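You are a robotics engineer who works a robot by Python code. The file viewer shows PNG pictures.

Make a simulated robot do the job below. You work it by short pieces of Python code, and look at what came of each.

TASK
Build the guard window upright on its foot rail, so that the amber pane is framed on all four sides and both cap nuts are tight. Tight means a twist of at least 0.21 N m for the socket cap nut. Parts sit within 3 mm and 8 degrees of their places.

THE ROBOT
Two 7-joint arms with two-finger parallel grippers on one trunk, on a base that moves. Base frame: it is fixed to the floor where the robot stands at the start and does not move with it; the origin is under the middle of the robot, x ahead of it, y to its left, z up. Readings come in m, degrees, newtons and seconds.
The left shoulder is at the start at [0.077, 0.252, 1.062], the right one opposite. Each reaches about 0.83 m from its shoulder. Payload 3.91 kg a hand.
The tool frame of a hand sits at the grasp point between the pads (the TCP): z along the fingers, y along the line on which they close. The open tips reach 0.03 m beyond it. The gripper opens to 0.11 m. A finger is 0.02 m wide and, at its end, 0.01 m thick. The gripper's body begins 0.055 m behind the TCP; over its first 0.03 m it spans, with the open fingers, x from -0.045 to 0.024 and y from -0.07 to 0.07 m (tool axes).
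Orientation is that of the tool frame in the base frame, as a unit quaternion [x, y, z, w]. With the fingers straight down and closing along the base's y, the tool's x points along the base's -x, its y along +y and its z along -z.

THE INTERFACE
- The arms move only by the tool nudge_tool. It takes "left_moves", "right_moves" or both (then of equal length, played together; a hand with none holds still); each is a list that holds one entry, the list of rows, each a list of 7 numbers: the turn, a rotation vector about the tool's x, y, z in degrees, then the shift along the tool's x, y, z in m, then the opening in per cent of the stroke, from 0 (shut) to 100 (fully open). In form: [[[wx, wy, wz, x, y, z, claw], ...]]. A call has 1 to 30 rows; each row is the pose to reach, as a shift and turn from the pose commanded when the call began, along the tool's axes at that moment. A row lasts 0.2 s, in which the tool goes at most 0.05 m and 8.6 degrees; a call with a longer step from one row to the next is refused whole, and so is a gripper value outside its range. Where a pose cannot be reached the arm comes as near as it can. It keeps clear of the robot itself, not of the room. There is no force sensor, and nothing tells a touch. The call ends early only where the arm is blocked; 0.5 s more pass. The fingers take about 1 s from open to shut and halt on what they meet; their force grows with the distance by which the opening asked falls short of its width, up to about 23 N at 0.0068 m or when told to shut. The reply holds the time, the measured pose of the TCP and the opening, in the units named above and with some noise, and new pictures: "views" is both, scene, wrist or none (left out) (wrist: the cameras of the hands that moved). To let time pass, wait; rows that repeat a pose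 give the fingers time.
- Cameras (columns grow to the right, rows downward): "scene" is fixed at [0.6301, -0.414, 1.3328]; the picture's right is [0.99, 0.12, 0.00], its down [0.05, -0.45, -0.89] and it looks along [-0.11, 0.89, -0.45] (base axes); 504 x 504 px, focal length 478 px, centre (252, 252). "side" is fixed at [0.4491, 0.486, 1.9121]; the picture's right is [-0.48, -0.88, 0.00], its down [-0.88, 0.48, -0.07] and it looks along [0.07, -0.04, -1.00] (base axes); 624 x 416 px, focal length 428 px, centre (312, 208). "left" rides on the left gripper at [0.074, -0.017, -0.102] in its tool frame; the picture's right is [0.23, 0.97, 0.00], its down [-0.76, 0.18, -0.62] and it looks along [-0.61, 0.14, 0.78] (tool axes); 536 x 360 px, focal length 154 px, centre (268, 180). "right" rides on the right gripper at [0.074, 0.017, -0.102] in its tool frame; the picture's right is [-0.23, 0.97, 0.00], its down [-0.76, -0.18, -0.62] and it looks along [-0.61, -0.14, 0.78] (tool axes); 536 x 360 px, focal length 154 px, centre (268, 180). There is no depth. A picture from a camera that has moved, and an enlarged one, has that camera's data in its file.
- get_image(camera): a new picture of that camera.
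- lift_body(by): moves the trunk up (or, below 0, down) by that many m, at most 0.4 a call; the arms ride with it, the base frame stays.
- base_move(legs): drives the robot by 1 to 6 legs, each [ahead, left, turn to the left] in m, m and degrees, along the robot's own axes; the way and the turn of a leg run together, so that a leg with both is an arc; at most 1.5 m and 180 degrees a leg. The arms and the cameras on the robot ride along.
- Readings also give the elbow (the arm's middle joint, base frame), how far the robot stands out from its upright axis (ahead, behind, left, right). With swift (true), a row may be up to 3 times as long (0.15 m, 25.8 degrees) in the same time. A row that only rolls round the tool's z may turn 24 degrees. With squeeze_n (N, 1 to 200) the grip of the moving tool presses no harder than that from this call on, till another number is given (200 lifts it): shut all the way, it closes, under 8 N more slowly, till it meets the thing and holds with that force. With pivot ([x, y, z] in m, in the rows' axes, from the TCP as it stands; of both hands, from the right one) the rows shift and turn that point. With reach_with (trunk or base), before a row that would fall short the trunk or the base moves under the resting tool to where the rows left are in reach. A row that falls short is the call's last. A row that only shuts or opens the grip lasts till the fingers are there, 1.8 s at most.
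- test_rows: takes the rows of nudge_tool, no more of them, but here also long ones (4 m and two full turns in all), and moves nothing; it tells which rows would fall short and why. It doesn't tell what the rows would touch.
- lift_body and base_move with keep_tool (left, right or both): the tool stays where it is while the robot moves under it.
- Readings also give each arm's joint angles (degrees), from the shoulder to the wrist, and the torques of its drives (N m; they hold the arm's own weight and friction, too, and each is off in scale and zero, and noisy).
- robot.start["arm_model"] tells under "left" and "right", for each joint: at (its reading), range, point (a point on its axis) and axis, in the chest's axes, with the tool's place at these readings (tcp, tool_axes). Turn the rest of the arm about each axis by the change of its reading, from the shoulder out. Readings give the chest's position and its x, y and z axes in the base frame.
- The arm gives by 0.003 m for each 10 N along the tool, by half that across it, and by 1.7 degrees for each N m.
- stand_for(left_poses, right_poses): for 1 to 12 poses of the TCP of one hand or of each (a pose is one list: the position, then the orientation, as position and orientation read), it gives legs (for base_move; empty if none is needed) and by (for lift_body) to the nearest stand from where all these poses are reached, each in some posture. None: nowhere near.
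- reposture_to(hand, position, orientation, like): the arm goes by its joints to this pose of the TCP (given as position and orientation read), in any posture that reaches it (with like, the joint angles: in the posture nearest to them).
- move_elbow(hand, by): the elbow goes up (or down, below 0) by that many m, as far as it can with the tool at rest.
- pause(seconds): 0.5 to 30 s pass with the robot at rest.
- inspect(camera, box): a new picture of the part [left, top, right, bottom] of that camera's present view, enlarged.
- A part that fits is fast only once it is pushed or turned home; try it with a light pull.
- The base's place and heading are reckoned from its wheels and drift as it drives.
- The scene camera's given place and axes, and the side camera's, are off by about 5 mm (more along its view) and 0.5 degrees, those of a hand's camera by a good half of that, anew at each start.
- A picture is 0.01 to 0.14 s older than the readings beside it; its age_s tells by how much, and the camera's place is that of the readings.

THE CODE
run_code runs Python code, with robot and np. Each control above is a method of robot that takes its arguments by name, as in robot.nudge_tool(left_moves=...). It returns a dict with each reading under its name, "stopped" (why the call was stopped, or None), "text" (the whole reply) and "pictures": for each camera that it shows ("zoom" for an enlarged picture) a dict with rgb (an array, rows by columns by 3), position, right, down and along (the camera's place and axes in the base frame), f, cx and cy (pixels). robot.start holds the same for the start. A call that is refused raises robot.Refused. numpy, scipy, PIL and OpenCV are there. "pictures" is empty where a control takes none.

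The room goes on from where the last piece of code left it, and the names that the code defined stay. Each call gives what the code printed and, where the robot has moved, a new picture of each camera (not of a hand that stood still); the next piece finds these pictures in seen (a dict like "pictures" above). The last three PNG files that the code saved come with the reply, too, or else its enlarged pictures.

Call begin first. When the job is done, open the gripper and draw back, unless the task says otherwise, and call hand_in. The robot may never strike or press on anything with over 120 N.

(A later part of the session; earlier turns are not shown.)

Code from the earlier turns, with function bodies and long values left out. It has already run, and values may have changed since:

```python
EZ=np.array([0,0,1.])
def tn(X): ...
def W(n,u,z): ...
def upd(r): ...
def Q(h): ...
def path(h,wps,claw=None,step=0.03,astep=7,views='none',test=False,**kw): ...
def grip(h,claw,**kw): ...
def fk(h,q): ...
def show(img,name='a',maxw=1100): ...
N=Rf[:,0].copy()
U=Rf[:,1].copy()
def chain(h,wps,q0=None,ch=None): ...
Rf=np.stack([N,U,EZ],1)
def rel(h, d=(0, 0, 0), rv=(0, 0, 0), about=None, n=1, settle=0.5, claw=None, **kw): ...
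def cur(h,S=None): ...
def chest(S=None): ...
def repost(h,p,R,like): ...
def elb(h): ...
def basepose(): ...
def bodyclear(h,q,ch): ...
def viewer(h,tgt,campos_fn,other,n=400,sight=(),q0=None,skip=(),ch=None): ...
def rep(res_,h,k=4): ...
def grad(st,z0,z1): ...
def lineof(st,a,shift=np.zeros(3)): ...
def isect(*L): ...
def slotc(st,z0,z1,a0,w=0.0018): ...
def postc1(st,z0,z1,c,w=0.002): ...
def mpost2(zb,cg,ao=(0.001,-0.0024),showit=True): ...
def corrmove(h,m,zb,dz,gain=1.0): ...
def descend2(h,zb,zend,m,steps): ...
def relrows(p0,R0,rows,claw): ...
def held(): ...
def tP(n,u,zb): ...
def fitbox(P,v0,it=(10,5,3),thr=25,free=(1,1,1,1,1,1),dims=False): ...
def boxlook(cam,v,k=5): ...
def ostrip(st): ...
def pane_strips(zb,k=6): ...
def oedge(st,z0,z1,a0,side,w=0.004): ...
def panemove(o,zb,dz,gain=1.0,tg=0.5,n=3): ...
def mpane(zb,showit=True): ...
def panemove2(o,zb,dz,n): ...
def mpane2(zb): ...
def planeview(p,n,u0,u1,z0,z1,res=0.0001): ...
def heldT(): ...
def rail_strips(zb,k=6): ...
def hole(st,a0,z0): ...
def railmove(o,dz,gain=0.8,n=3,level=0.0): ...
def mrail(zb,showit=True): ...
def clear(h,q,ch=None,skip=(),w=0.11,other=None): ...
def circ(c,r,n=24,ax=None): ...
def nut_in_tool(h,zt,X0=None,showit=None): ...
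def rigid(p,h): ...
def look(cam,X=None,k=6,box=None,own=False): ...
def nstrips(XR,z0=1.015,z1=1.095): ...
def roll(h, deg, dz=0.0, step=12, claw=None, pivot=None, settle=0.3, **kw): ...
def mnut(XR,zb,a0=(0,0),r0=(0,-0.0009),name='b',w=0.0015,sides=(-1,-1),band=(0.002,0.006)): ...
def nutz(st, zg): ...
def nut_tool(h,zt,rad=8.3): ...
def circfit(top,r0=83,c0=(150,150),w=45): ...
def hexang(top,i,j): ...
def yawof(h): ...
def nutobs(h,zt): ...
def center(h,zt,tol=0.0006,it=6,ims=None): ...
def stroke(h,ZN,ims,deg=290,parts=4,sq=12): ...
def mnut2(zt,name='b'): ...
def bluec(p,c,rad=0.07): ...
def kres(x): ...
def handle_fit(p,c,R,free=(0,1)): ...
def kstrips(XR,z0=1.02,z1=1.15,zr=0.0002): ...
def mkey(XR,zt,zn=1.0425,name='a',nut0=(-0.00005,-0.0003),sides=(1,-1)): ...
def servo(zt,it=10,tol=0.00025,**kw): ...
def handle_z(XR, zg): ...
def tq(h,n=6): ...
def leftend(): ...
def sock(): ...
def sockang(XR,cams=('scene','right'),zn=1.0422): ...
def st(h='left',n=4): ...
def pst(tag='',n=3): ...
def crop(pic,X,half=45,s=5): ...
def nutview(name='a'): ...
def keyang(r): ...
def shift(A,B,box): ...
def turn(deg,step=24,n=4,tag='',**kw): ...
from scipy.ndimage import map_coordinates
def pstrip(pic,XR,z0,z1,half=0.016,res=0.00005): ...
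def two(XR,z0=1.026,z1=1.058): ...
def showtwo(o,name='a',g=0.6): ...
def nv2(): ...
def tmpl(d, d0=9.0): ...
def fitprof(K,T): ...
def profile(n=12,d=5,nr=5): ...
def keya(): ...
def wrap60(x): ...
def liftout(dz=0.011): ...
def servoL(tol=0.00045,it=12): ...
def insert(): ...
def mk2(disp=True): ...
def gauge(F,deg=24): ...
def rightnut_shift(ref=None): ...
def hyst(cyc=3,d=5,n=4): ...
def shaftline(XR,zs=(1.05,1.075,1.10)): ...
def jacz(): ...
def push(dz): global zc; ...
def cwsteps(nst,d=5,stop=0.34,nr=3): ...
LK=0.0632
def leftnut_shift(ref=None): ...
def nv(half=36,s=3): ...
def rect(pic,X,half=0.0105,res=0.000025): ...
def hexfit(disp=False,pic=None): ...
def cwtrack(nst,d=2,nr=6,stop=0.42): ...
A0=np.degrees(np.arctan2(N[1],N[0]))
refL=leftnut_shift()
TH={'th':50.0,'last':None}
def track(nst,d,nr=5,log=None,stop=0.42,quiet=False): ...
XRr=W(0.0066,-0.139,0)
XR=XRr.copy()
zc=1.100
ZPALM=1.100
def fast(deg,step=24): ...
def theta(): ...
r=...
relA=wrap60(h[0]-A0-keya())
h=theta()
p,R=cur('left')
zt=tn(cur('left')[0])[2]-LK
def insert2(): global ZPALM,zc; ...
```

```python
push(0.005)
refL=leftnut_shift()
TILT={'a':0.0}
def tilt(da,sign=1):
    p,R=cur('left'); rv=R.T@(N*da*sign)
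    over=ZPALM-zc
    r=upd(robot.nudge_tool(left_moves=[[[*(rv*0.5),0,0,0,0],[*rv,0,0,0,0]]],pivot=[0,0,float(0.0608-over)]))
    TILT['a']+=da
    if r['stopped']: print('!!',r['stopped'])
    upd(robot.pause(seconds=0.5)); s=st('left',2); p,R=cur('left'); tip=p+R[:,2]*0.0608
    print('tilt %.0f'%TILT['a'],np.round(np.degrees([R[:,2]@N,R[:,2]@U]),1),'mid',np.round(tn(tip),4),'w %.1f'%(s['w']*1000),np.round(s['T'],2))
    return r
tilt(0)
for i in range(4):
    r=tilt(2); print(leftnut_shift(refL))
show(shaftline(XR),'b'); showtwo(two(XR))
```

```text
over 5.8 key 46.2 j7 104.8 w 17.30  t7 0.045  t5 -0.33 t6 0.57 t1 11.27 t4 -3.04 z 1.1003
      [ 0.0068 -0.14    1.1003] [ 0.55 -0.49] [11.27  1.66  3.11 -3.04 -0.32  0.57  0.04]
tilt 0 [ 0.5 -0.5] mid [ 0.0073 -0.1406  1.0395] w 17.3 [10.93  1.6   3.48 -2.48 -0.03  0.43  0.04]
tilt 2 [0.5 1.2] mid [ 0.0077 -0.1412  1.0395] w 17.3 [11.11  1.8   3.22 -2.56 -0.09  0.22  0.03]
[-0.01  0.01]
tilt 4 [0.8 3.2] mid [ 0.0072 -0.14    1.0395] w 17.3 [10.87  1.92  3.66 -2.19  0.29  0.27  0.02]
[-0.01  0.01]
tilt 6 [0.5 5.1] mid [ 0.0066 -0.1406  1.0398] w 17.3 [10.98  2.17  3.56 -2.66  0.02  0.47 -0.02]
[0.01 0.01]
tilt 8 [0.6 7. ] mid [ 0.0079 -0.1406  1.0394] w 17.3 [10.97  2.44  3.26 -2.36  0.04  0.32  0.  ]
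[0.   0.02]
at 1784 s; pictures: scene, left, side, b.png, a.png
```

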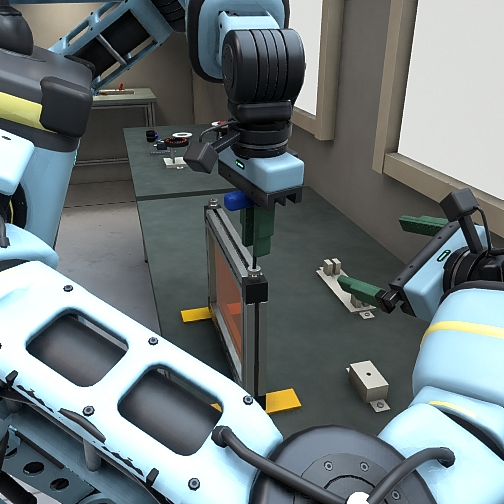

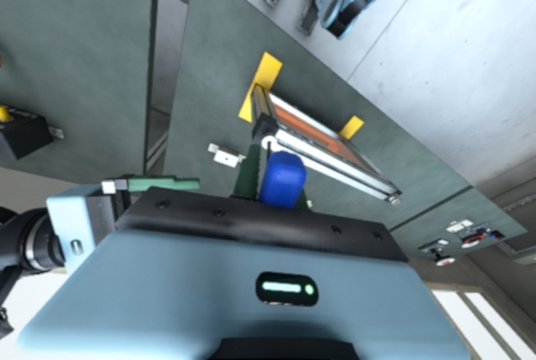

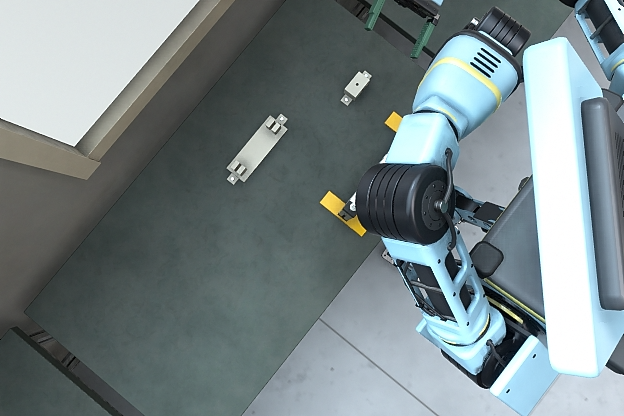

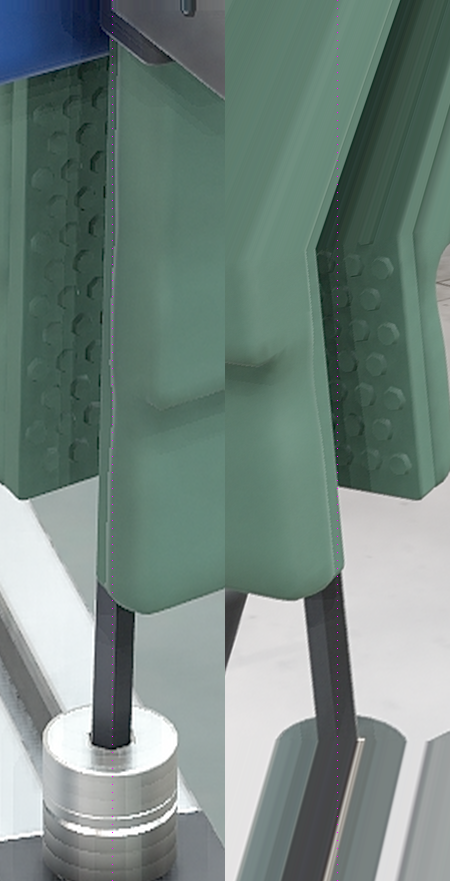

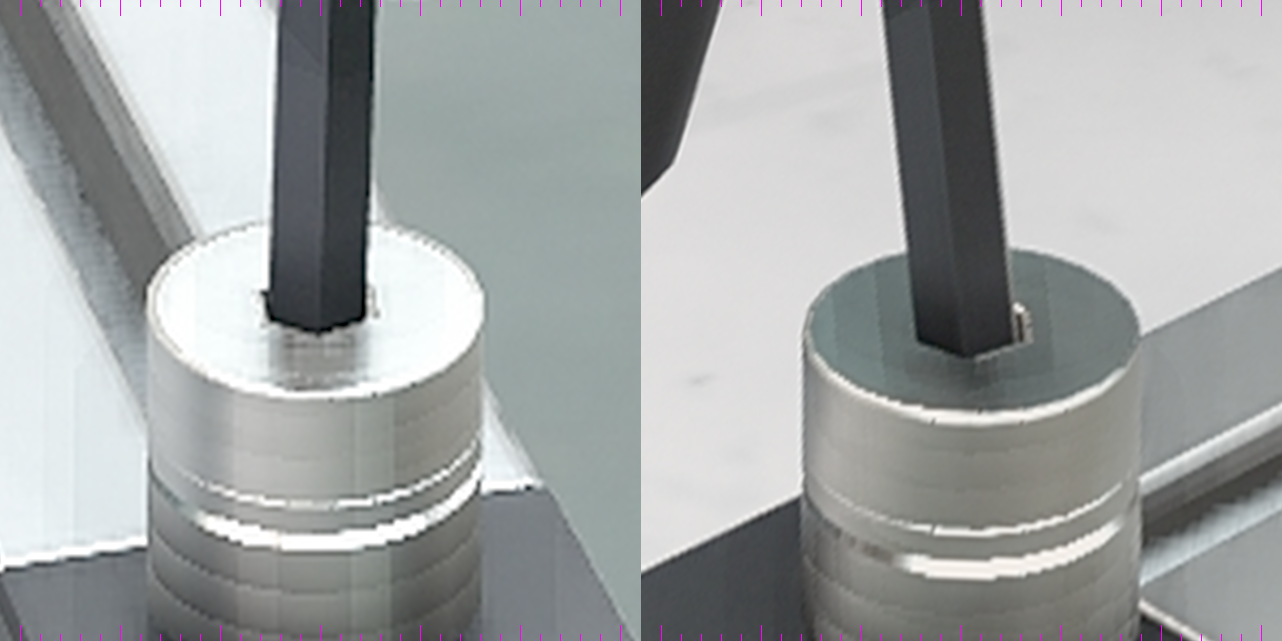

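```python
M4=[]
track(12,5,nr=4,log=M4); print(leftnut_shift(refL))
```

```text
theta   72.2 rel   5.3 (q 0.107) twist  0.109 F 16 w 17.3 t5 -0.17 t6 0.34 j7 100
theta   81.9 rel   0.6 (q 0.101) twist  0.127 F 16 w 17.3 t5 -0.14 t6 0.25 j7 95
theta   80.6 rel   7.0 (q 0.093) twist  0.102 F 16 w 17.3 t5 -0.16 t6 0.29 j7 91
theta   74.5 rel  17.8 (q 0.081) twist  0.075 F 16 w 17.3 t5 -0.21 t6 0.33 j7 86
theta   74.5 rel  23.3 (q 0.079) twist  0.057 F 15 w 17.3 t5 -0.18 t6 0.12 j7 81
theta   72.2 rel -29.6 (q 0.068) twist  0.022 F 17 w 17.3 t5 -0.56 t6 0.46 j7 76
theta   72.2 rel -24.8 (q 0.075) twist -0.008 F 17 w 17.3 t5 -0.53 t6 0.38 j7 72
theta   57.1 rel  -4.4 (q 0.101) twist -0.015 F 16 w 17.3 t5 -0.61 t6 0.06 j7 67
theta   59.1 rel  -1.3 (q 0.102) twist -0.011 F 13 w 17.3 t5 -0.60 t6 0.41 j7 62
theta   67.8 rel  -5.4 (q 0.107) twist  0.029 F 17 w 17.3 t5 -0.56 t6 0.34 j7 58
theta   70.8 rel  -3.5 (q 0.106) twist  0.040 F 12 w 17.3 t5 -0.50 t6 0.30 j7 53
theta   75.1 rel  -2.8 (q 0.105) twist  0.089 F 14 w 17.3 t5 -0.51 t6 0.40 j7 49
[0.02 0.03]
at 1822 s; pictures: scene, left, side, 5310_zoom.png, 5318_zoom.png, 5320_zoom.png
```

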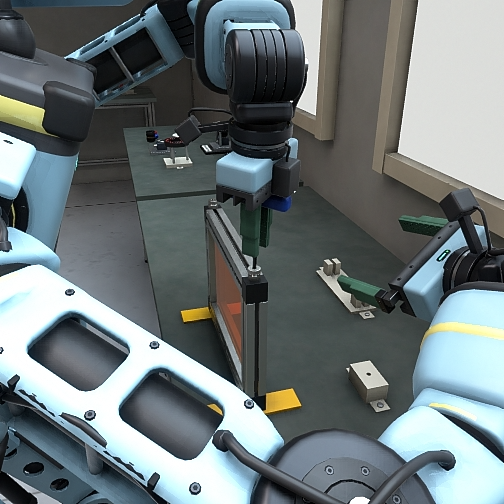

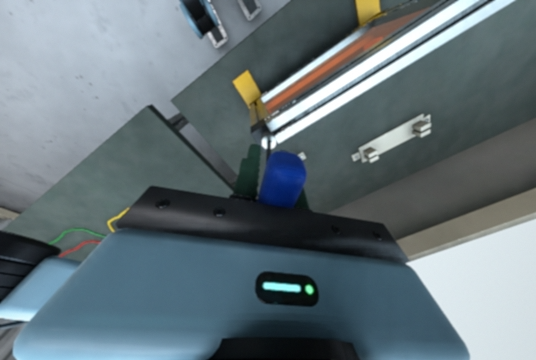

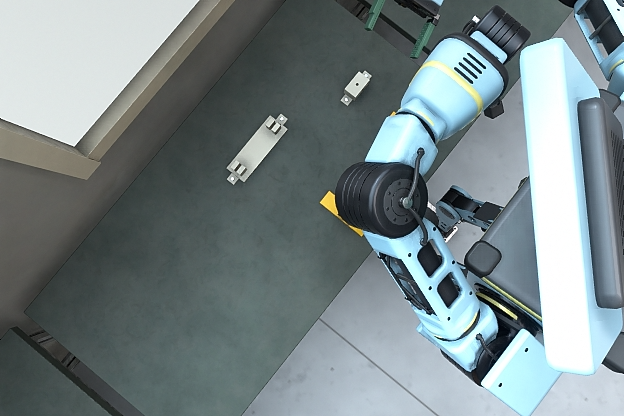

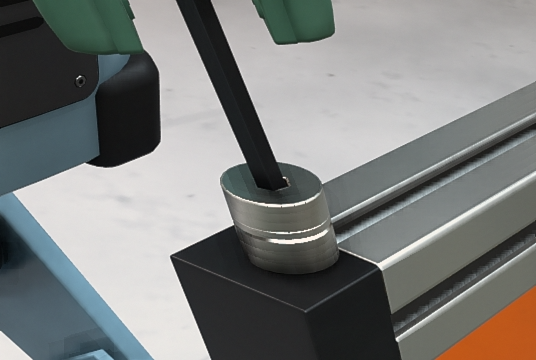

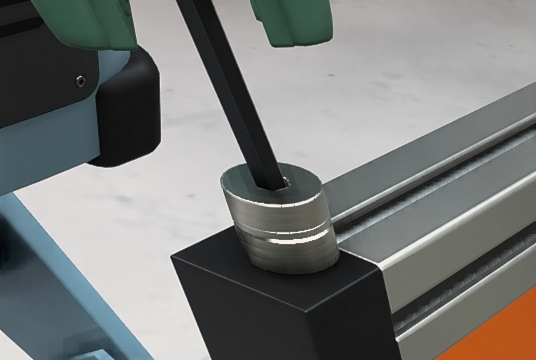

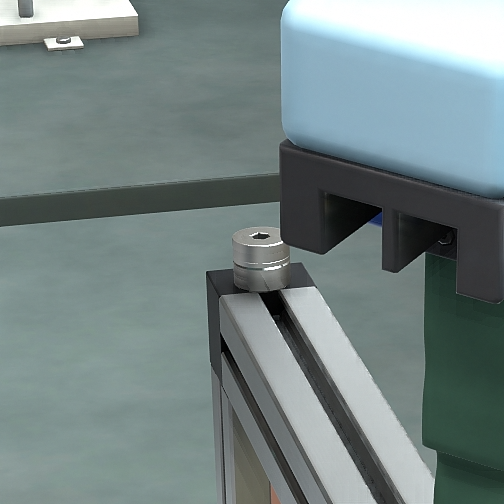

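```python
for i in range(4):
    r=tilt(-2)
print(leftnut_shift(refL))
TH['th']=73.0; TH['last']=21.14-13.0
h=theta(); print(keya(),Q('left'))
```

```text
tilt 6 [0.4 5.1] mid [ 0.0081 -0.1405  1.0397] w 17.3 [11.54  1.6   3.42 -2.05 -0.13  0.35 -0.06]
tilt 4 [0.3 3.6] mid [ 0.0073 -0.1409  1.0403] w 17.3 [11.82  1.46  3.8  -2.15 -0.04  0.51  0.02]
tilt 2 [0.3 1.3] mid [ 0.0075 -0.1422  1.0387] w 17.3 [11.7   1.02  3.97 -1.62  0.05  0.56  0.06]
tilt 0 [ 0.5 -0.6] mid [ 0.0082 -0.1391  1.0403] w 17.3 [11.63  0.54  4.2  -1.84  0.06  0.6  -0.  ]
[0.09 0.01]
theta 71.9 rel 0.9 q 0.116
46.33816220254451 [137.9  -0.6 -97.6  98.6 115.3 -78.6  50.1]
at 1831 s; pictures: scene, left, side, 5339_zoom.png, 5341_zoom.png
```

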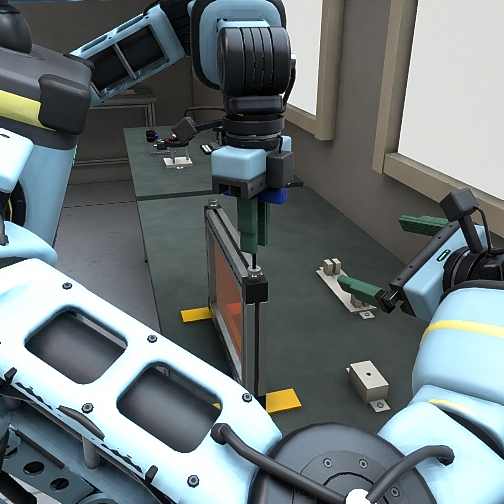

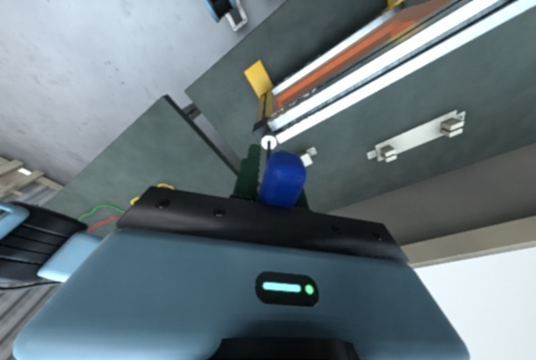

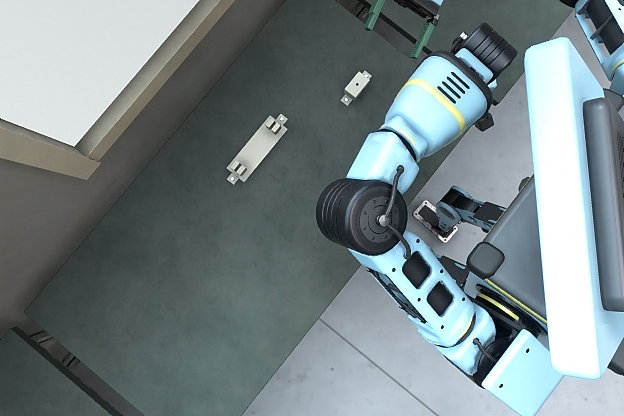

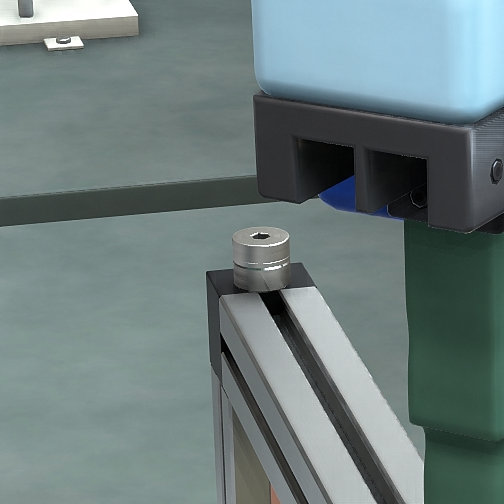

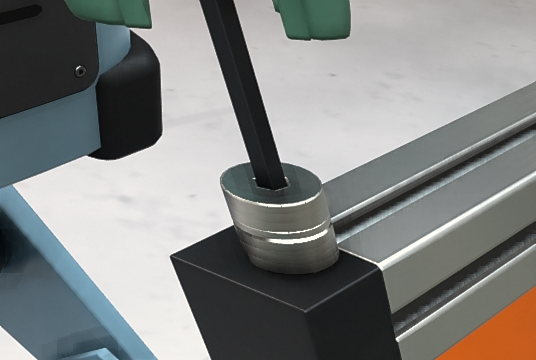

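```python
for dz in (0.006,0.006): r=push(dz)
def pulse(extra,tot=72):
    rows=[[0,0,0,0,0,extra*0.9,0],[0,0,24,0,0,extra,0],[0,0,48,0,0,extra,0],[0,0,min(tot,72),0,0,extra*0.3,0],[0,0,tot,0,0,0,0]]
    r=upd(robot.nudge_tool(left_moves=[rows])); print('pulse',r['stopped'])
    upd(robot.pause(seconds=0.5)); s=pst('',3); print(np.round(tn(cur('left')[0]),4))
    return r
r=pulse(0.009); h=theta(); print(leftnut_shift(refL))
```

```text
over 11.8 key 46.3 j7 49.9 w 17.30  t7 0.030  t5 -0.48 t6 0.90 t1 8.32 t4 -0.31 z 1.1011
      [ 0.0078 -0.1385  1.1011] [ 0.39 -0.66] [ 8.32 -0.46  0.66 -0.31 -0.48  0.9   0.03]
over 17.8 key 46.3 j7 50.0 w 17.30  t7 0.035  t5 -0.37 t6 0.61 t1 3.75 t4 2.30 z 1.1011
      [ 0.0076 -0.1383  1.1011] [ 0.62 -0.94] [ 3.76 -2.41 -3.78  2.3  -0.37  0.61  0.04]
Traceback (most recent call last):
  File "code181", line 7, in <module>
    r=pulse(0.009); h=theta(); print(leftnut_shift(refL))
  File "code181", line 4, in pulse
    r=upd(robot.nudge_tool(left_moves=[rows])); print('pulse',r['stopped'])
          ~~~~~~~~~~~~~~~~^^^^^^^^^^^^^^^^^^^
Refused: row 4 steps farther than a row can; nothing moved
at 1835 s; pictures: scene, side
```

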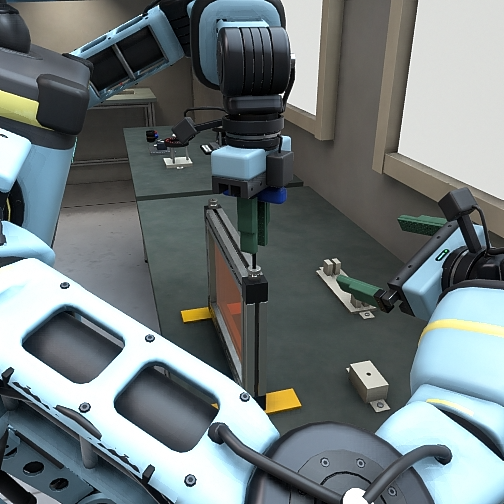

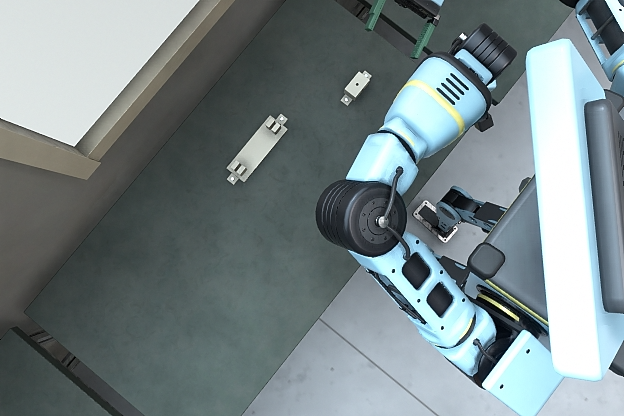

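```python
def pulse(extra,tot=72):
    rows=[[0,0,0,0,0,extra,0],[0,0,tot/3,0,0,extra,0],[0,0,2*tot/3,0,0,extra,0],[0,0,tot,0,0,extra,0],[0,0,tot,0,0,0,0]]
    r=upd(robot.nudge_tool(left_moves=[rows])); print('pulse',r['stopped'])
    upd(robot.pause(seconds=0.5)); s=pst('',3); print(np.round(tn(cur('left')[0]),4))
    return r
r=pulse(0.009); h=theta(); print(leftnut_shift(refL))
```

```text
STOPPED: stopped in row 3 (left hand): the arm was blocked; the commanded pose is now the measured one
pulse stopped in row 3 (left hand): the arm was blocked; the commanded pose is now the measured one
 key 40.9 j7 45.3 w 17.30  t7 -0.003  t5 0.59 t6 0.38 t1 14.63 t4 -2.65 z 1.0994
[ 0.0094 -0.1411  1.0994]
theta 67.7 rel 10.5 q 0.010
[0.44 0.45]
at 1837 s; pictures: scene, left, side, 5357_zoom.png, 5359_zoom.png
```

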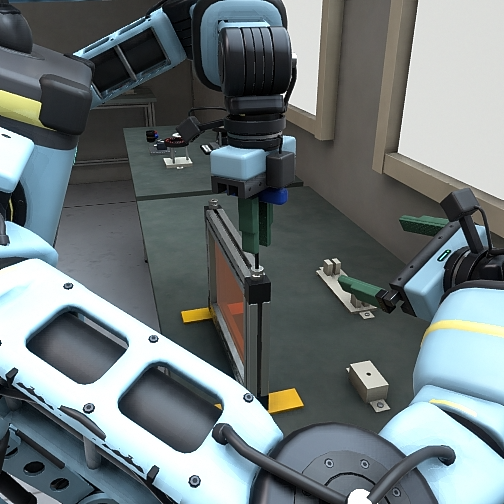

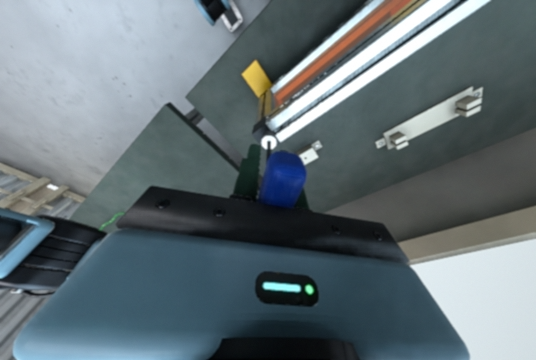

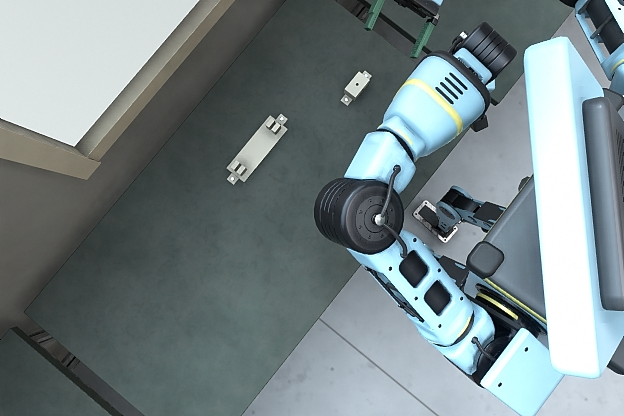

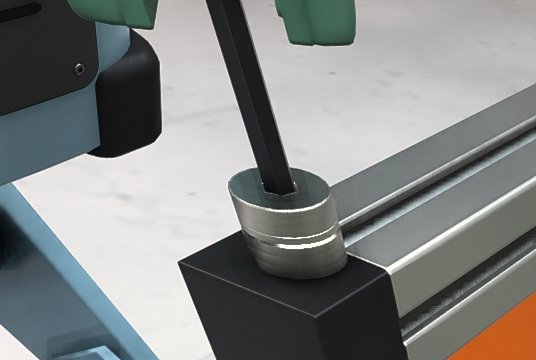

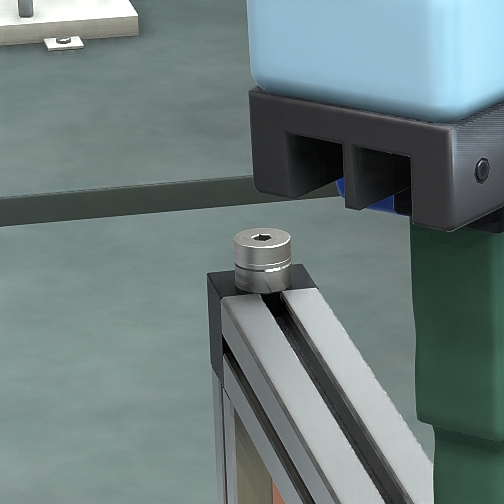

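```python
upd(robot.pause(seconds=0.5))
XRr=W(0.0098,-0.1405,0); XR=XRr.copy(); showtwo(two(XR))
TH['th']=72.; TH['last']=9.2; h=theta()
print([j['range'] for j in robot.start['arm_model']['right']['joints']] if 'joints' in robot.start['arm_model']['right'] else robot.start['arm_model']['right'].keys())
def Rside(psi,pitch,rollx=0):
    ps,ph=np.radians([psi,pitch]); hd=-np.cos(ps)*N+np.sin(ps)*U
    z=hd*np.cos(ph)-EZ*np.sin(ph); x=hd*np.sin(ph)+EZ*np.cos(ph); y=np.cross(z,x)
    c,s_=np.cos(np.radians(rollx)),np.sin(np.radians(rollx))
    return np.c_[c*x+s_*y,-s_*x+c*y,z]
pR,RR=cur('right'); print(tn(pR),Q('right'))
wps=[(W(0.15,-0.27,1.075),Rside(82,11,-12)),(W(0.08,-0.27,1.07),Rside(90,10)),(W(0.0098,-0.25,1.06),Rside(90,10)),(W(0.0098,-0.16,1.045),Rside(90,10))]
print(np.round(Rf.T@RR,2),np.round(Rf.T@wps[0][1],2))
chain('right',wps); print(path('right',wps,test=True))
```

```text
theta 73.5 rel 4.8 q 0.113
dict_keys(['at', 'range', 'point', 'axis', 'slides', 'tcp', 'tool_axes'])
[ 0.1643 -0.2019  1.0678] [  82.8   45.7  -60.1   84.   -34.5   73.9 -107.1]
[[-0.49  0.83 -0.26]
 [ 0.05  0.33  0.94]
 [ 0.87  0.45 -0.21]] [[-0.23  0.96 -0.14]
 [ 0.16  0.18  0.97]
 [ 0.96  0.2  -0.19]]
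[ 81.  58. -60.  90. -28.  71. -94.] minmargin 42 err 0.0000 elb [-0.11 -0.57  1.1 ] wr [ 0.18 -0.45  1.11]
[ 73.  74. -60. 112. -22.  53. -86.] minmargin 32 err 0.0000 elb [-0.18 -0.62  1.13] wr [ 0.08 -0.46  1.1 ]
[ 66.  82. -61. 127. -19.  44. -92.] minmargin 17 err 0.0000 elb [-0.22 -0.63  1.15] wr [ 0.01 -0.44  1.09]
[ 72.  68. -68. 131. -37.  29. -76.] minmargin 13 err 0.0000 elb [-0.16 -0.6   1.1 ] wr [ 0.01 -0.35  1.08]
every row is in reach
at 1838 s; pictures: scene, side, a.png
```

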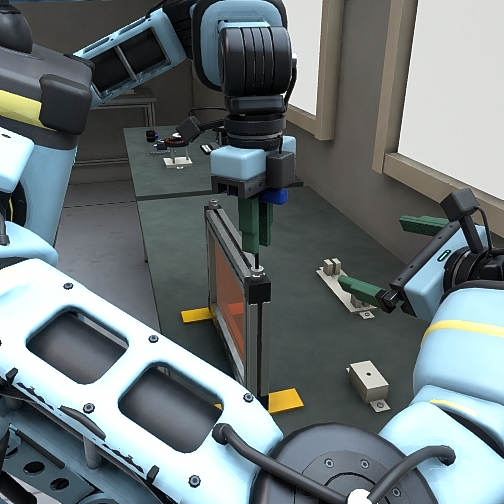

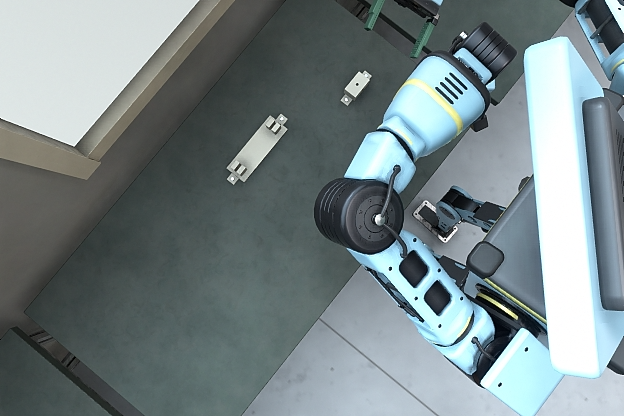

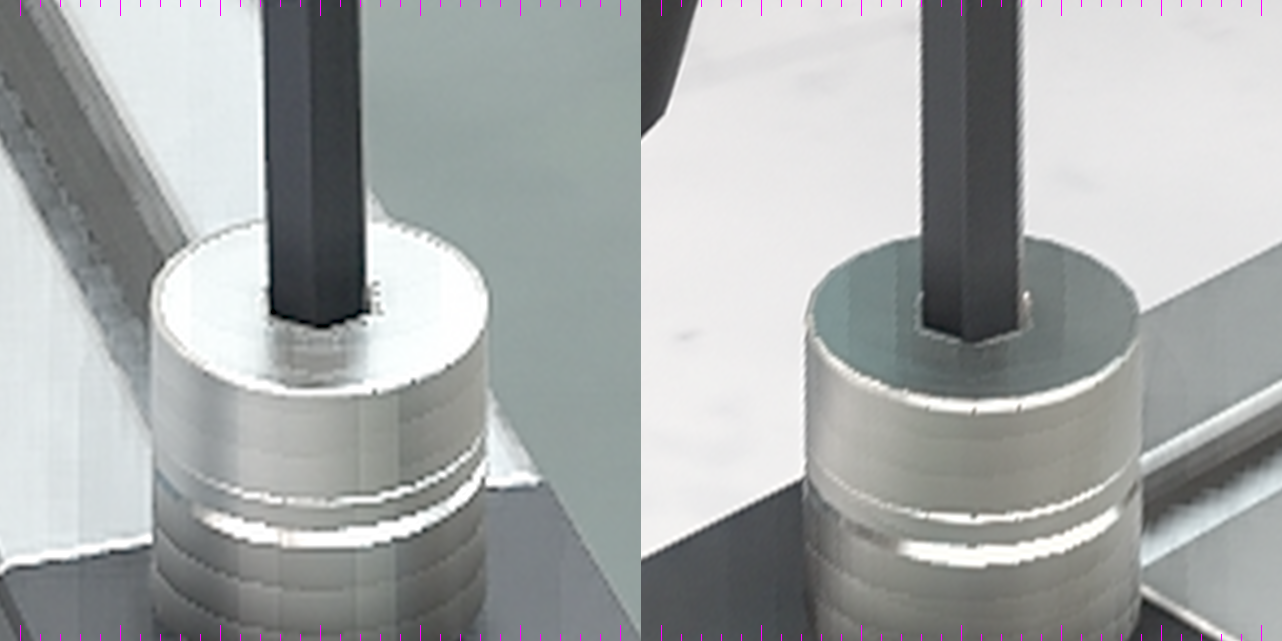

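```python
path('right',wps[:3],claw=27); upd(robot.pause(seconds=0.5))
pR,RR=cur('right'); print(tn(pR),Q('right'),elb('right')); pst('left',2); print(tn(cur('left')[0]))
z=look('right',XR+np.array([0,0,1.035]),k=3); show(z['rgb'],'a')
```

```text
[ 0.0092 -0.2507  1.0603] [ 62.6  81.7 -57.2 126.9 -19.9  43.8 -92.1] [-0.222  -0.6343  1.1444]
left key 40.8 j7 45.3 w 17.30  t7 0.005  t5 0.49 t6 0.32 t1 14.43 t4 -2.49 z 1.0994
[ 0.0092 -0.1413  1.0994]
at 1842 s; pictures: scene, right, side, a.png
```

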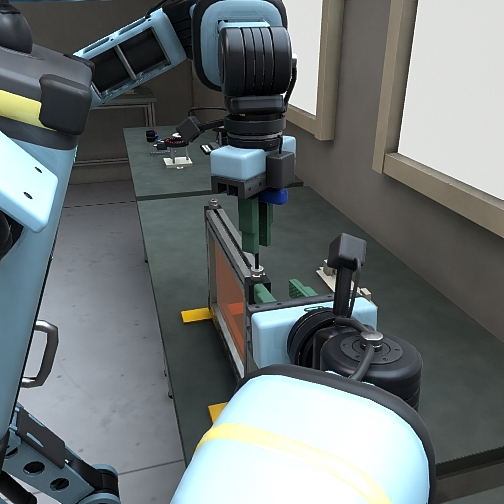

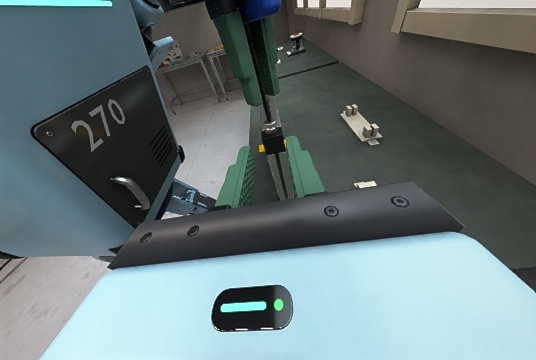

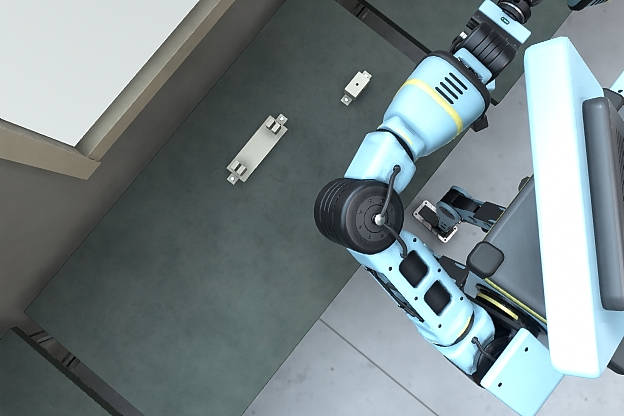

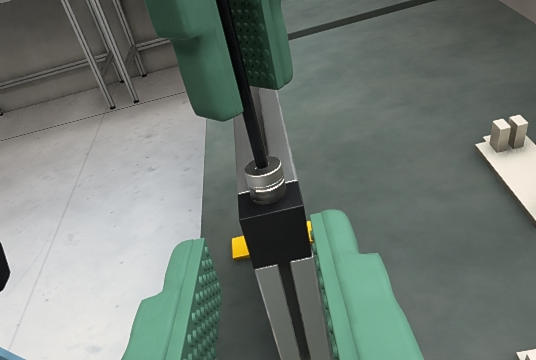

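```python
path('right',[(W(0.0098,-0.19,1.05),Rside(90,10))],claw=27,step=0.015); upd(robot.pause(seconds=0.5))
z=look('right',XR+np.array([0,0,1.035]),k=3); a1=z['rgb']
z=look('scene',XR+np.array([0,0,1.08]),k=3); a2=z['rgb']
show(a1,'a'); show(a2,'b'); print(tn(cur('right')[0]))
```

```text
[ 0.0097 -0.1885  1.0499]
at 1844 s; pictures: scene, right, side, a.png, b.png
```

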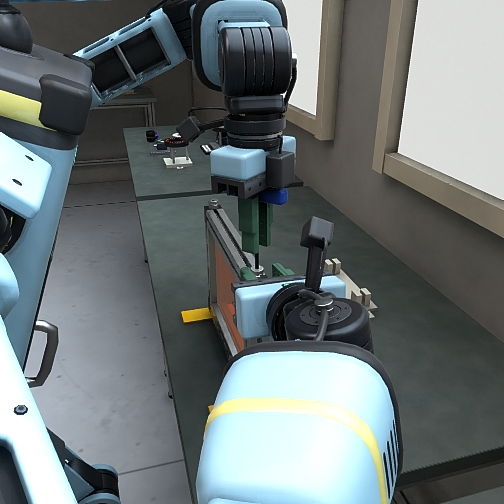

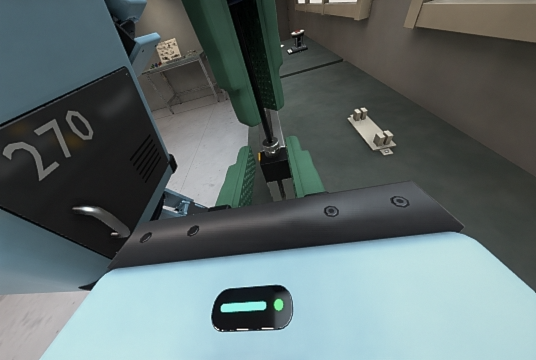

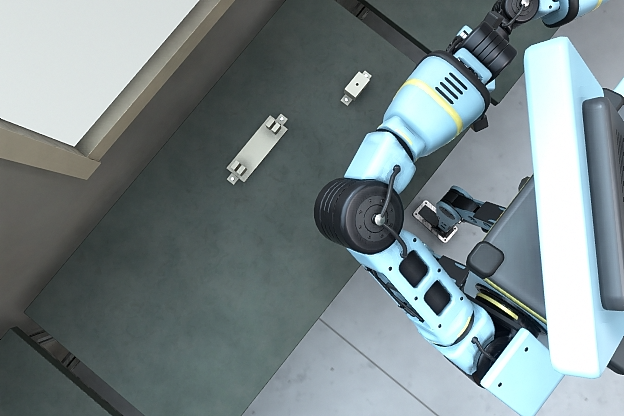

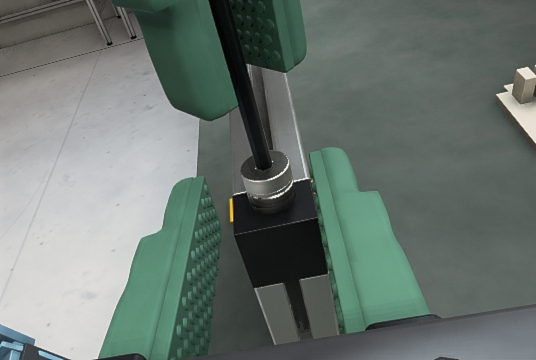

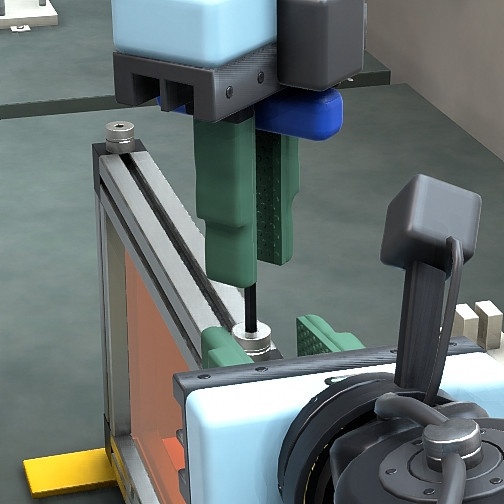

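```python
path('right',[(W(0.0098,-0.163,1.0465),Rside(90,10))],claw=27,step=0.01); upd(robot.pause(seconds=0.5))
pR,RR=cur('right'); print(tn(pR))
Xn=XR+np.array([0,0,1.0422]); pic=look('right',Xn,k=6)
def rectb(pic,X,half=0.03,res=0.0001):
    a=np.arange(-half,half+1e-9,res)
    P=X[None,None,:]+a[None,:,None]*N-a[:,None,None]*U
    D=P-np.array(pic['position']); zz=D@np.array(pic['along'])
    c=pic['cx']+pic['f']*(D@np.array(pic['right']))/zz; r=pic['cy']+pic['f']*(D@np.array(pic['down']))/zz
    im=np.stack([map_coordinates(pic['rgb'][...,k].astype(float),[r-0.5,c-0.5],order=1,mode='nearest') for k in range(3)],-1)
    v=(255*(np.clip(im,0,255)/255)**0.7).astype(np.uint8); v[::6,len(a)//2]=(255,0,255); v[len(a)//2,::6]=(255,0,255)
    return v
show(rectb(pic,Xn),'a'); show(look('scene',XR+np.array([0,0,1.08]),k=3)['rgb'],'b')
```

```text
[ 0.0098 -0.1628  1.0458]
at 1845 s; pictures: scene, right, side, a.png, b.png
```

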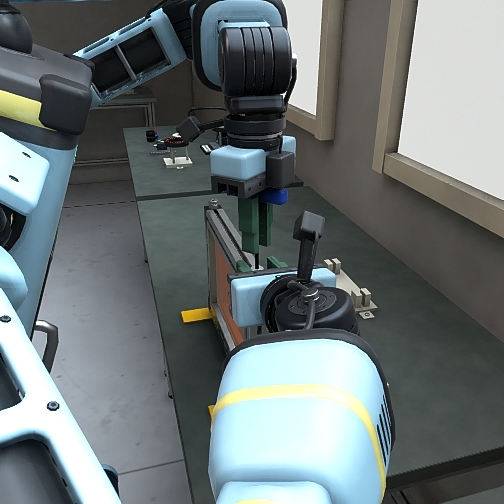

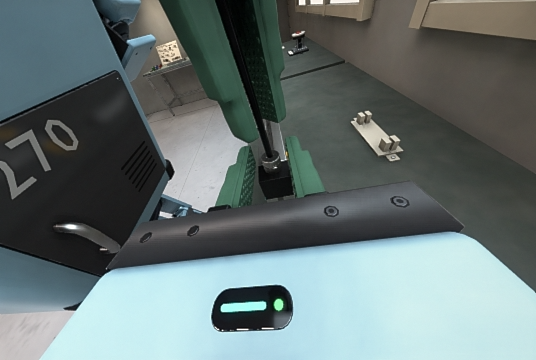

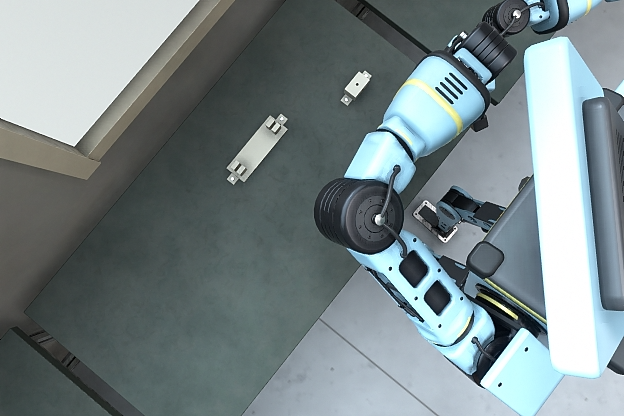

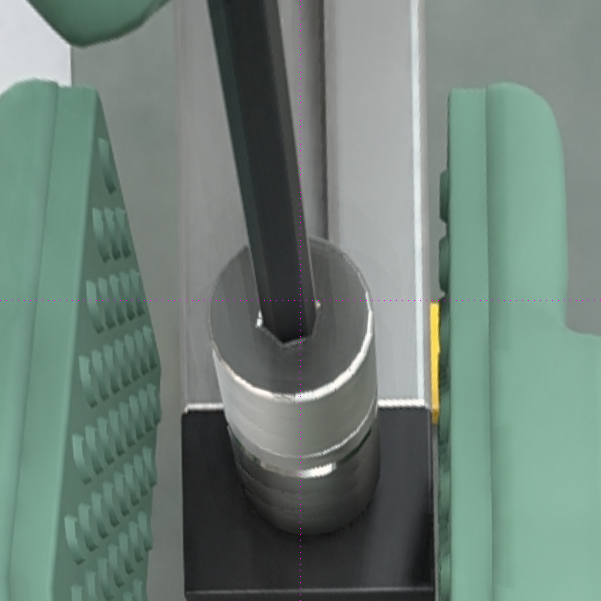

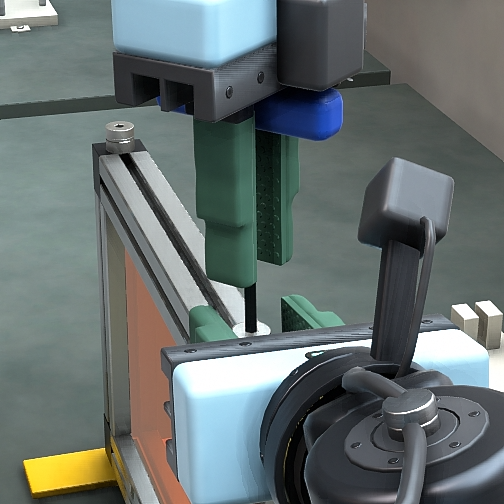

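```python
rel('right',(0.0006,0,0))
print(grip('right',18))
def jacw(h):
    q=np.array(Q(h),float); Rc=chest()[1]
    pos=lambda q: fk(h,q)[0]
    J=np.array([(pos(q+0.1*np.eye(7)[i])-pos(q-0.1*np.eye(7)[i]))/np.radians(0.2) for i in range(7)]).T
    return Rf.T@(Rc@J)
def force(h,T0,n=2):
    s=st(h,n); d=s['T']-T0; J=jacw(h)
    w=np.array([1,1,1,1,3,3,1.])
    F=np.linalg.lstsq(J.T*w[:,None],-d*w,rcond=None)[0]   # force on the hand, bench axes
    return F,s
TR0=st('right',4)['T']; print(np.round(jacw('right'),2),TR0)
zr=0
for i in range(5):
    rel('right',(0,0,-0.0015)); zr+=0.0015
    F,s=force('right',TR0); print('down %.1f'%(zr*1000),np.round(tn(cur('right')[0]),4),'F',np.round(F,1),np.round(s['T']-TR0,2),'w %.1f'%(s['w']*1000))
    if F[2]>8: break
show(rectb(look('right',Xn,k=6),Xn),'a')
```

```text
0.0204
[[ 0.14  0.11  0.17 -0.41 -0.02 -0.18 -0.  ]
 [ 0.   -0.32 -0.03  0.18  0.02 -0.01  0.  ]
 [ 0.31 -0.09  0.32  0.17  0.09 -0.04  0.  ]] [10.4625  4.9075  6.46    3.39    0.4    -0.2    -0.075 ]
down 1.5 [ 0.0104 -0.1619  1.0444] F [0.1 0.9 0.1] [-0.07  0.25 -0.02 -0.24  0.    0.05  0.06] w 20.4
down 3.0 [ 0.0118 -0.1628  1.0424] F [ 0.3  0.4 -0.4] [ 0.09  0.13  0.    0.28  0.04  0.01 -0.  ] w 20.4
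down 4.5 [ 0.0112 -0.1626  1.0406] F [ 0.1  0.2 -0.3] [-0.19  0.03  0.32  0.12  0.01  0.01  0.04] w 20.4
down 6.0 [ 0.0127 -0.1633  1.0412] F [0.  0.1 3.2] [-0.96  0.29 -1.11 -0.63 -0.26  0.15  0.02] w 20.4
down 7.5 [ 0.0126 -0.163   1.0411] F [-0.1 -1.2  6. ] [-2.03  0.18 -1.72 -0.85 -0.56  0.2   0.07] w 20.4
at 1859 s; pictures: scene, right, side, a.png
```

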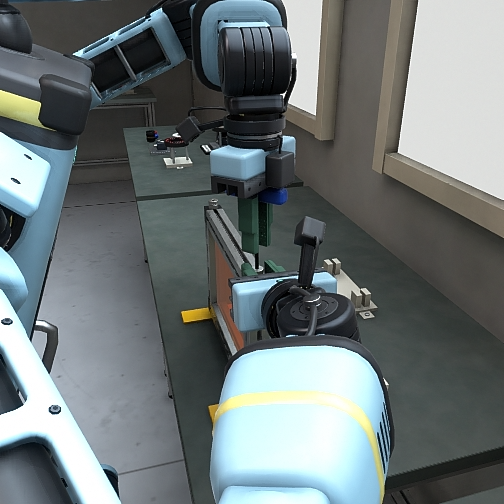

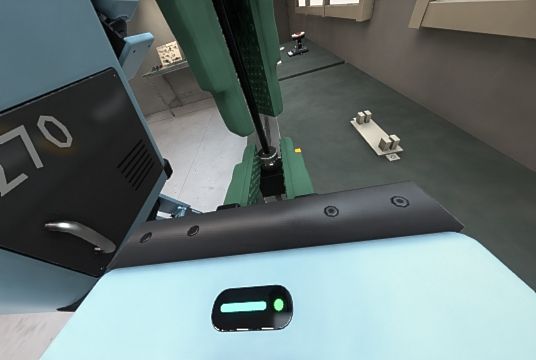

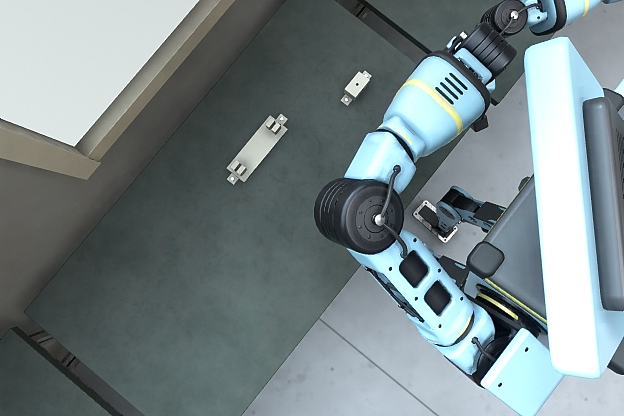

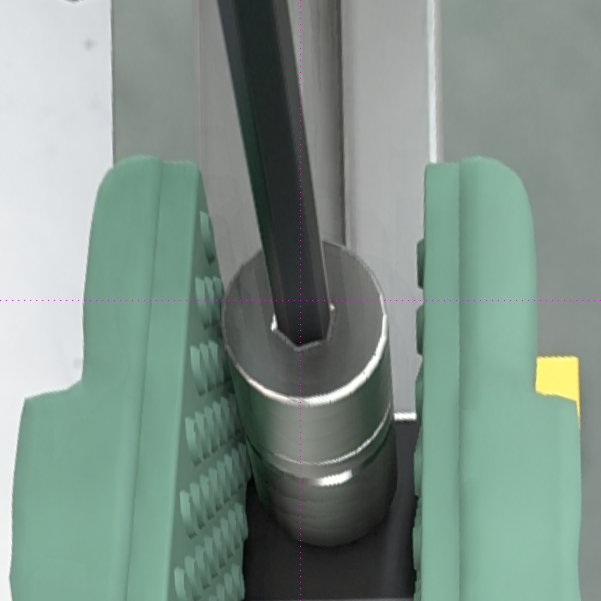

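```python
rel('right',(0,0,0.004)); rel('right',(-0.0012,0,0)); zr=0.0035
for i in range(2):
    rel('right',(0,0,-0.0015)); zr+=0.0015
F,s=force('right',TR0); print(np.round(tn(cur('right')[0]),4),np.round(F,1))
v1=rectb(look('right',Xn,k=6),Xn)
TL0=st('left',3)['T']
for i in range(6):
    r=rel('right',(0,0,-0.003)); zr+=0.003
    F,s=force('right',TR0); print('down %.1f'%(zr*1000),np.round(tn(cur('right')[0]),4),'F',np.round(F,1),np.round(s['T']-TR0,2),'w %.1f'%(s['w']*1000))
    if F[2]>30 or np.abs(F[:2]).max()>8 or abs(s['w']-0.0204)>0.001: break
print('left',np.round(force('left',TL0)[0],1))
show(np.hstack([v1,rectb(look('right',Xn,k=6),Xn)]),'a',maxw=1300)
```

```text
[ 0.0106 -0.1631  1.0399] [-0.1  0.   6.7]
down 9.5 [ 0.0103 -0.1627  1.0396] F [ 0.3 -0.1 14.4] [-4.18  1.17 -4.58 -2.48 -1.42  0.62  0.02] w 20.4
down 12.5 [ 0.0097 -0.1626  1.0405] F [ 1.   0.9 22.5] [-6.88  2.3  -7.07 -3.67 -2.26  0.95 -0.02] w 20.4
down 15.5 [ 0.0097 -0.163   1.0395] F [ 0.9  1.8 30.6] [-8.81  3.55 -9.98 -5.26 -3.11  1.08  0.  ] w 20.4
left [ 1.4 -0.5 -0.7]
at 1872 s; pictures: scene, side, a.png
```

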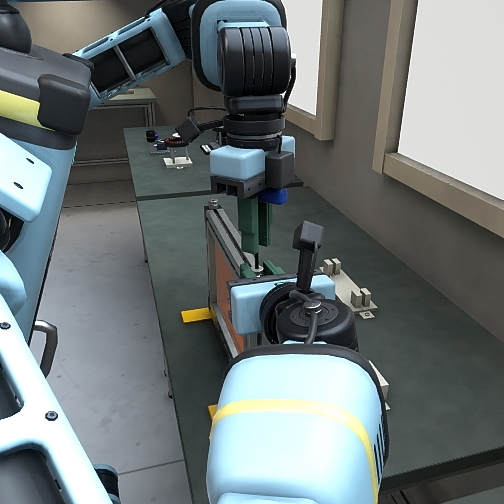

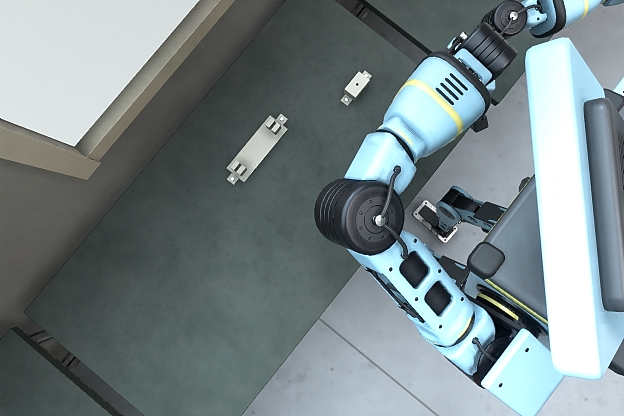

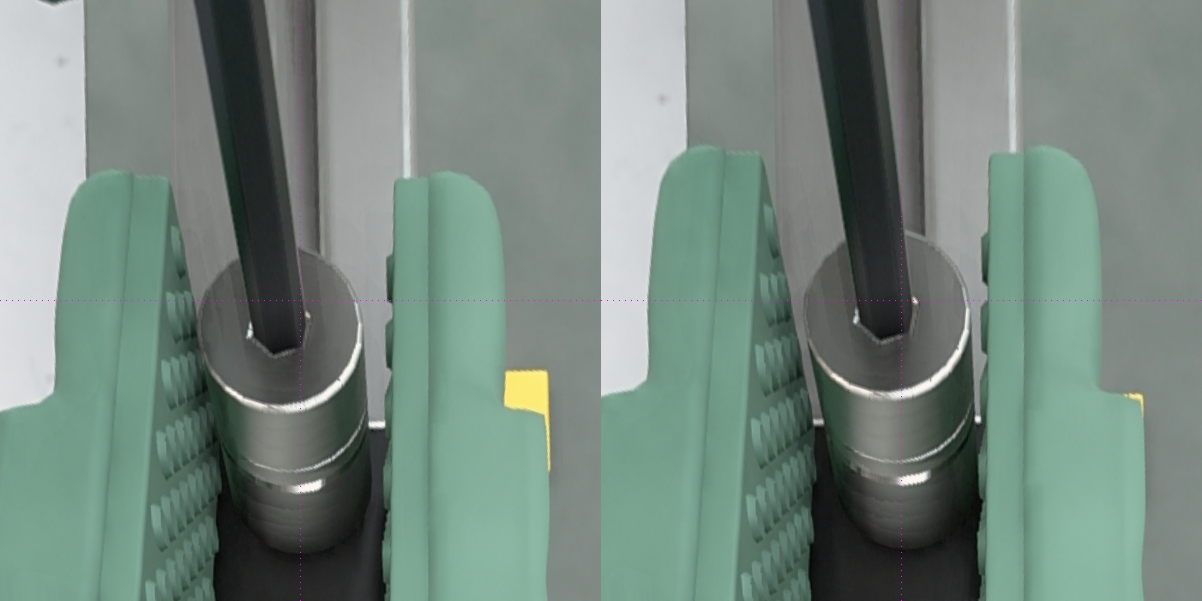

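```python
rel('right',(0,0,-0.003)); zr+=0.003
F,s=force('right',TR0); print('right F',np.round(F,1))
XR=W(0.0083,-0.1415,0)
h=hexfit(); print(h[:3]); ims=[h[3]]
zc=1.0994; ZPALM=1.0994
for dz in (0.006,0.006,0.005):
    r=push(dz)
    if r['stopped']: break
print('left',np.round(force('left',TL0)[0],1),'right',np.round(force('right',TR0)[0],1))
h=hexfit(); print(h[:3]); ims.append(h[3]); TH['last']=h[0]; TH['th']=72.5
M5=[]
if not r['stopped']:
    for k in range(6):
        ok=track(1,4,nr=4,log=M5); ims.append(hexfit()[3])
        if not ok: break
show(np.hstack(ims),'a',maxw=1600)
```

```text
right F [ 1.1  0.9 37.2]
(np.float64(44.07525306529557), np.float64(0.010902092195371256), np.float64(2.856565421145068))
over 6.0 key 40.8 j7 45.3 w 17.30  t7 0.050  t5 0.74 t6 -0.15 t1 10.73 t4 0.30 z 1.1009
      [ 0.0089 -0.1402  1.1009] [ 1.2  -1.28] [10.73  0.26  2.82  0.3   0.74 -0.16  0.05]
over 12.0 key 40.7 j7 45.0 w 17.30  t7 0.035  t5 0.39 t6 0.71 t1 6.46 t4 1.69 z 1.1009
      [ 0.0087 -0.1405  1.1009] [ 1.24 -1.03] [ 6.46 -1.87 -0.71  1.69  0.39  0.72  0.04]
over 17.0 key 40.8 j7 45.2 w 17.30  t7 0.055  t5 0.49 t6 1.04 t1 2.74 t4 3.69 z 1.1015
      [ 0.0084 -0.1402  1.1015] [ 1.42 -1.16] [ 2.74 -3.47 -3.53  3.68  0.49  1.04  0.06]
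left [ 0.7  4.5 37.4] right [ 2.   0.3 35.5]
(np.float64(6.96013275637854), np.float64(0.11787014420001139), np.float64(2.8455136980336495))
theta   72.5 rel   7.7 (q 0.118) twist  0.084 F 44 w 17.3 t5 0.38 t6 0.92 j7 42
theta   67.4 rel  17.0 (q 0.119) twist  0.114 F 43 w 17.3 t5 0.31 t6 0.95 j7 38
theta   73.2 rel  14.8 (q 0.118) twist  0.112 F 43 w 17.3 t5 0.31 t6 1.01 j7 34
theta   73.4 rel  19.0 (q 0.115) twist  0.095 F 42 w 17.3 t5 0.02 t6 0.99 j7 30
theta   76.6 rel  19.6 (q 0.116) twist  0.105 F 43 w 17.3 t5 0.36 t6 0.69 j7 26
theta   75.1 rel  25.0 (q 0.114) twist  0.102 F 43 w 17.3 t5 0.31 t6 0.94 j7 23
at 1900 s; pictures: scene, left, side, a.png
```

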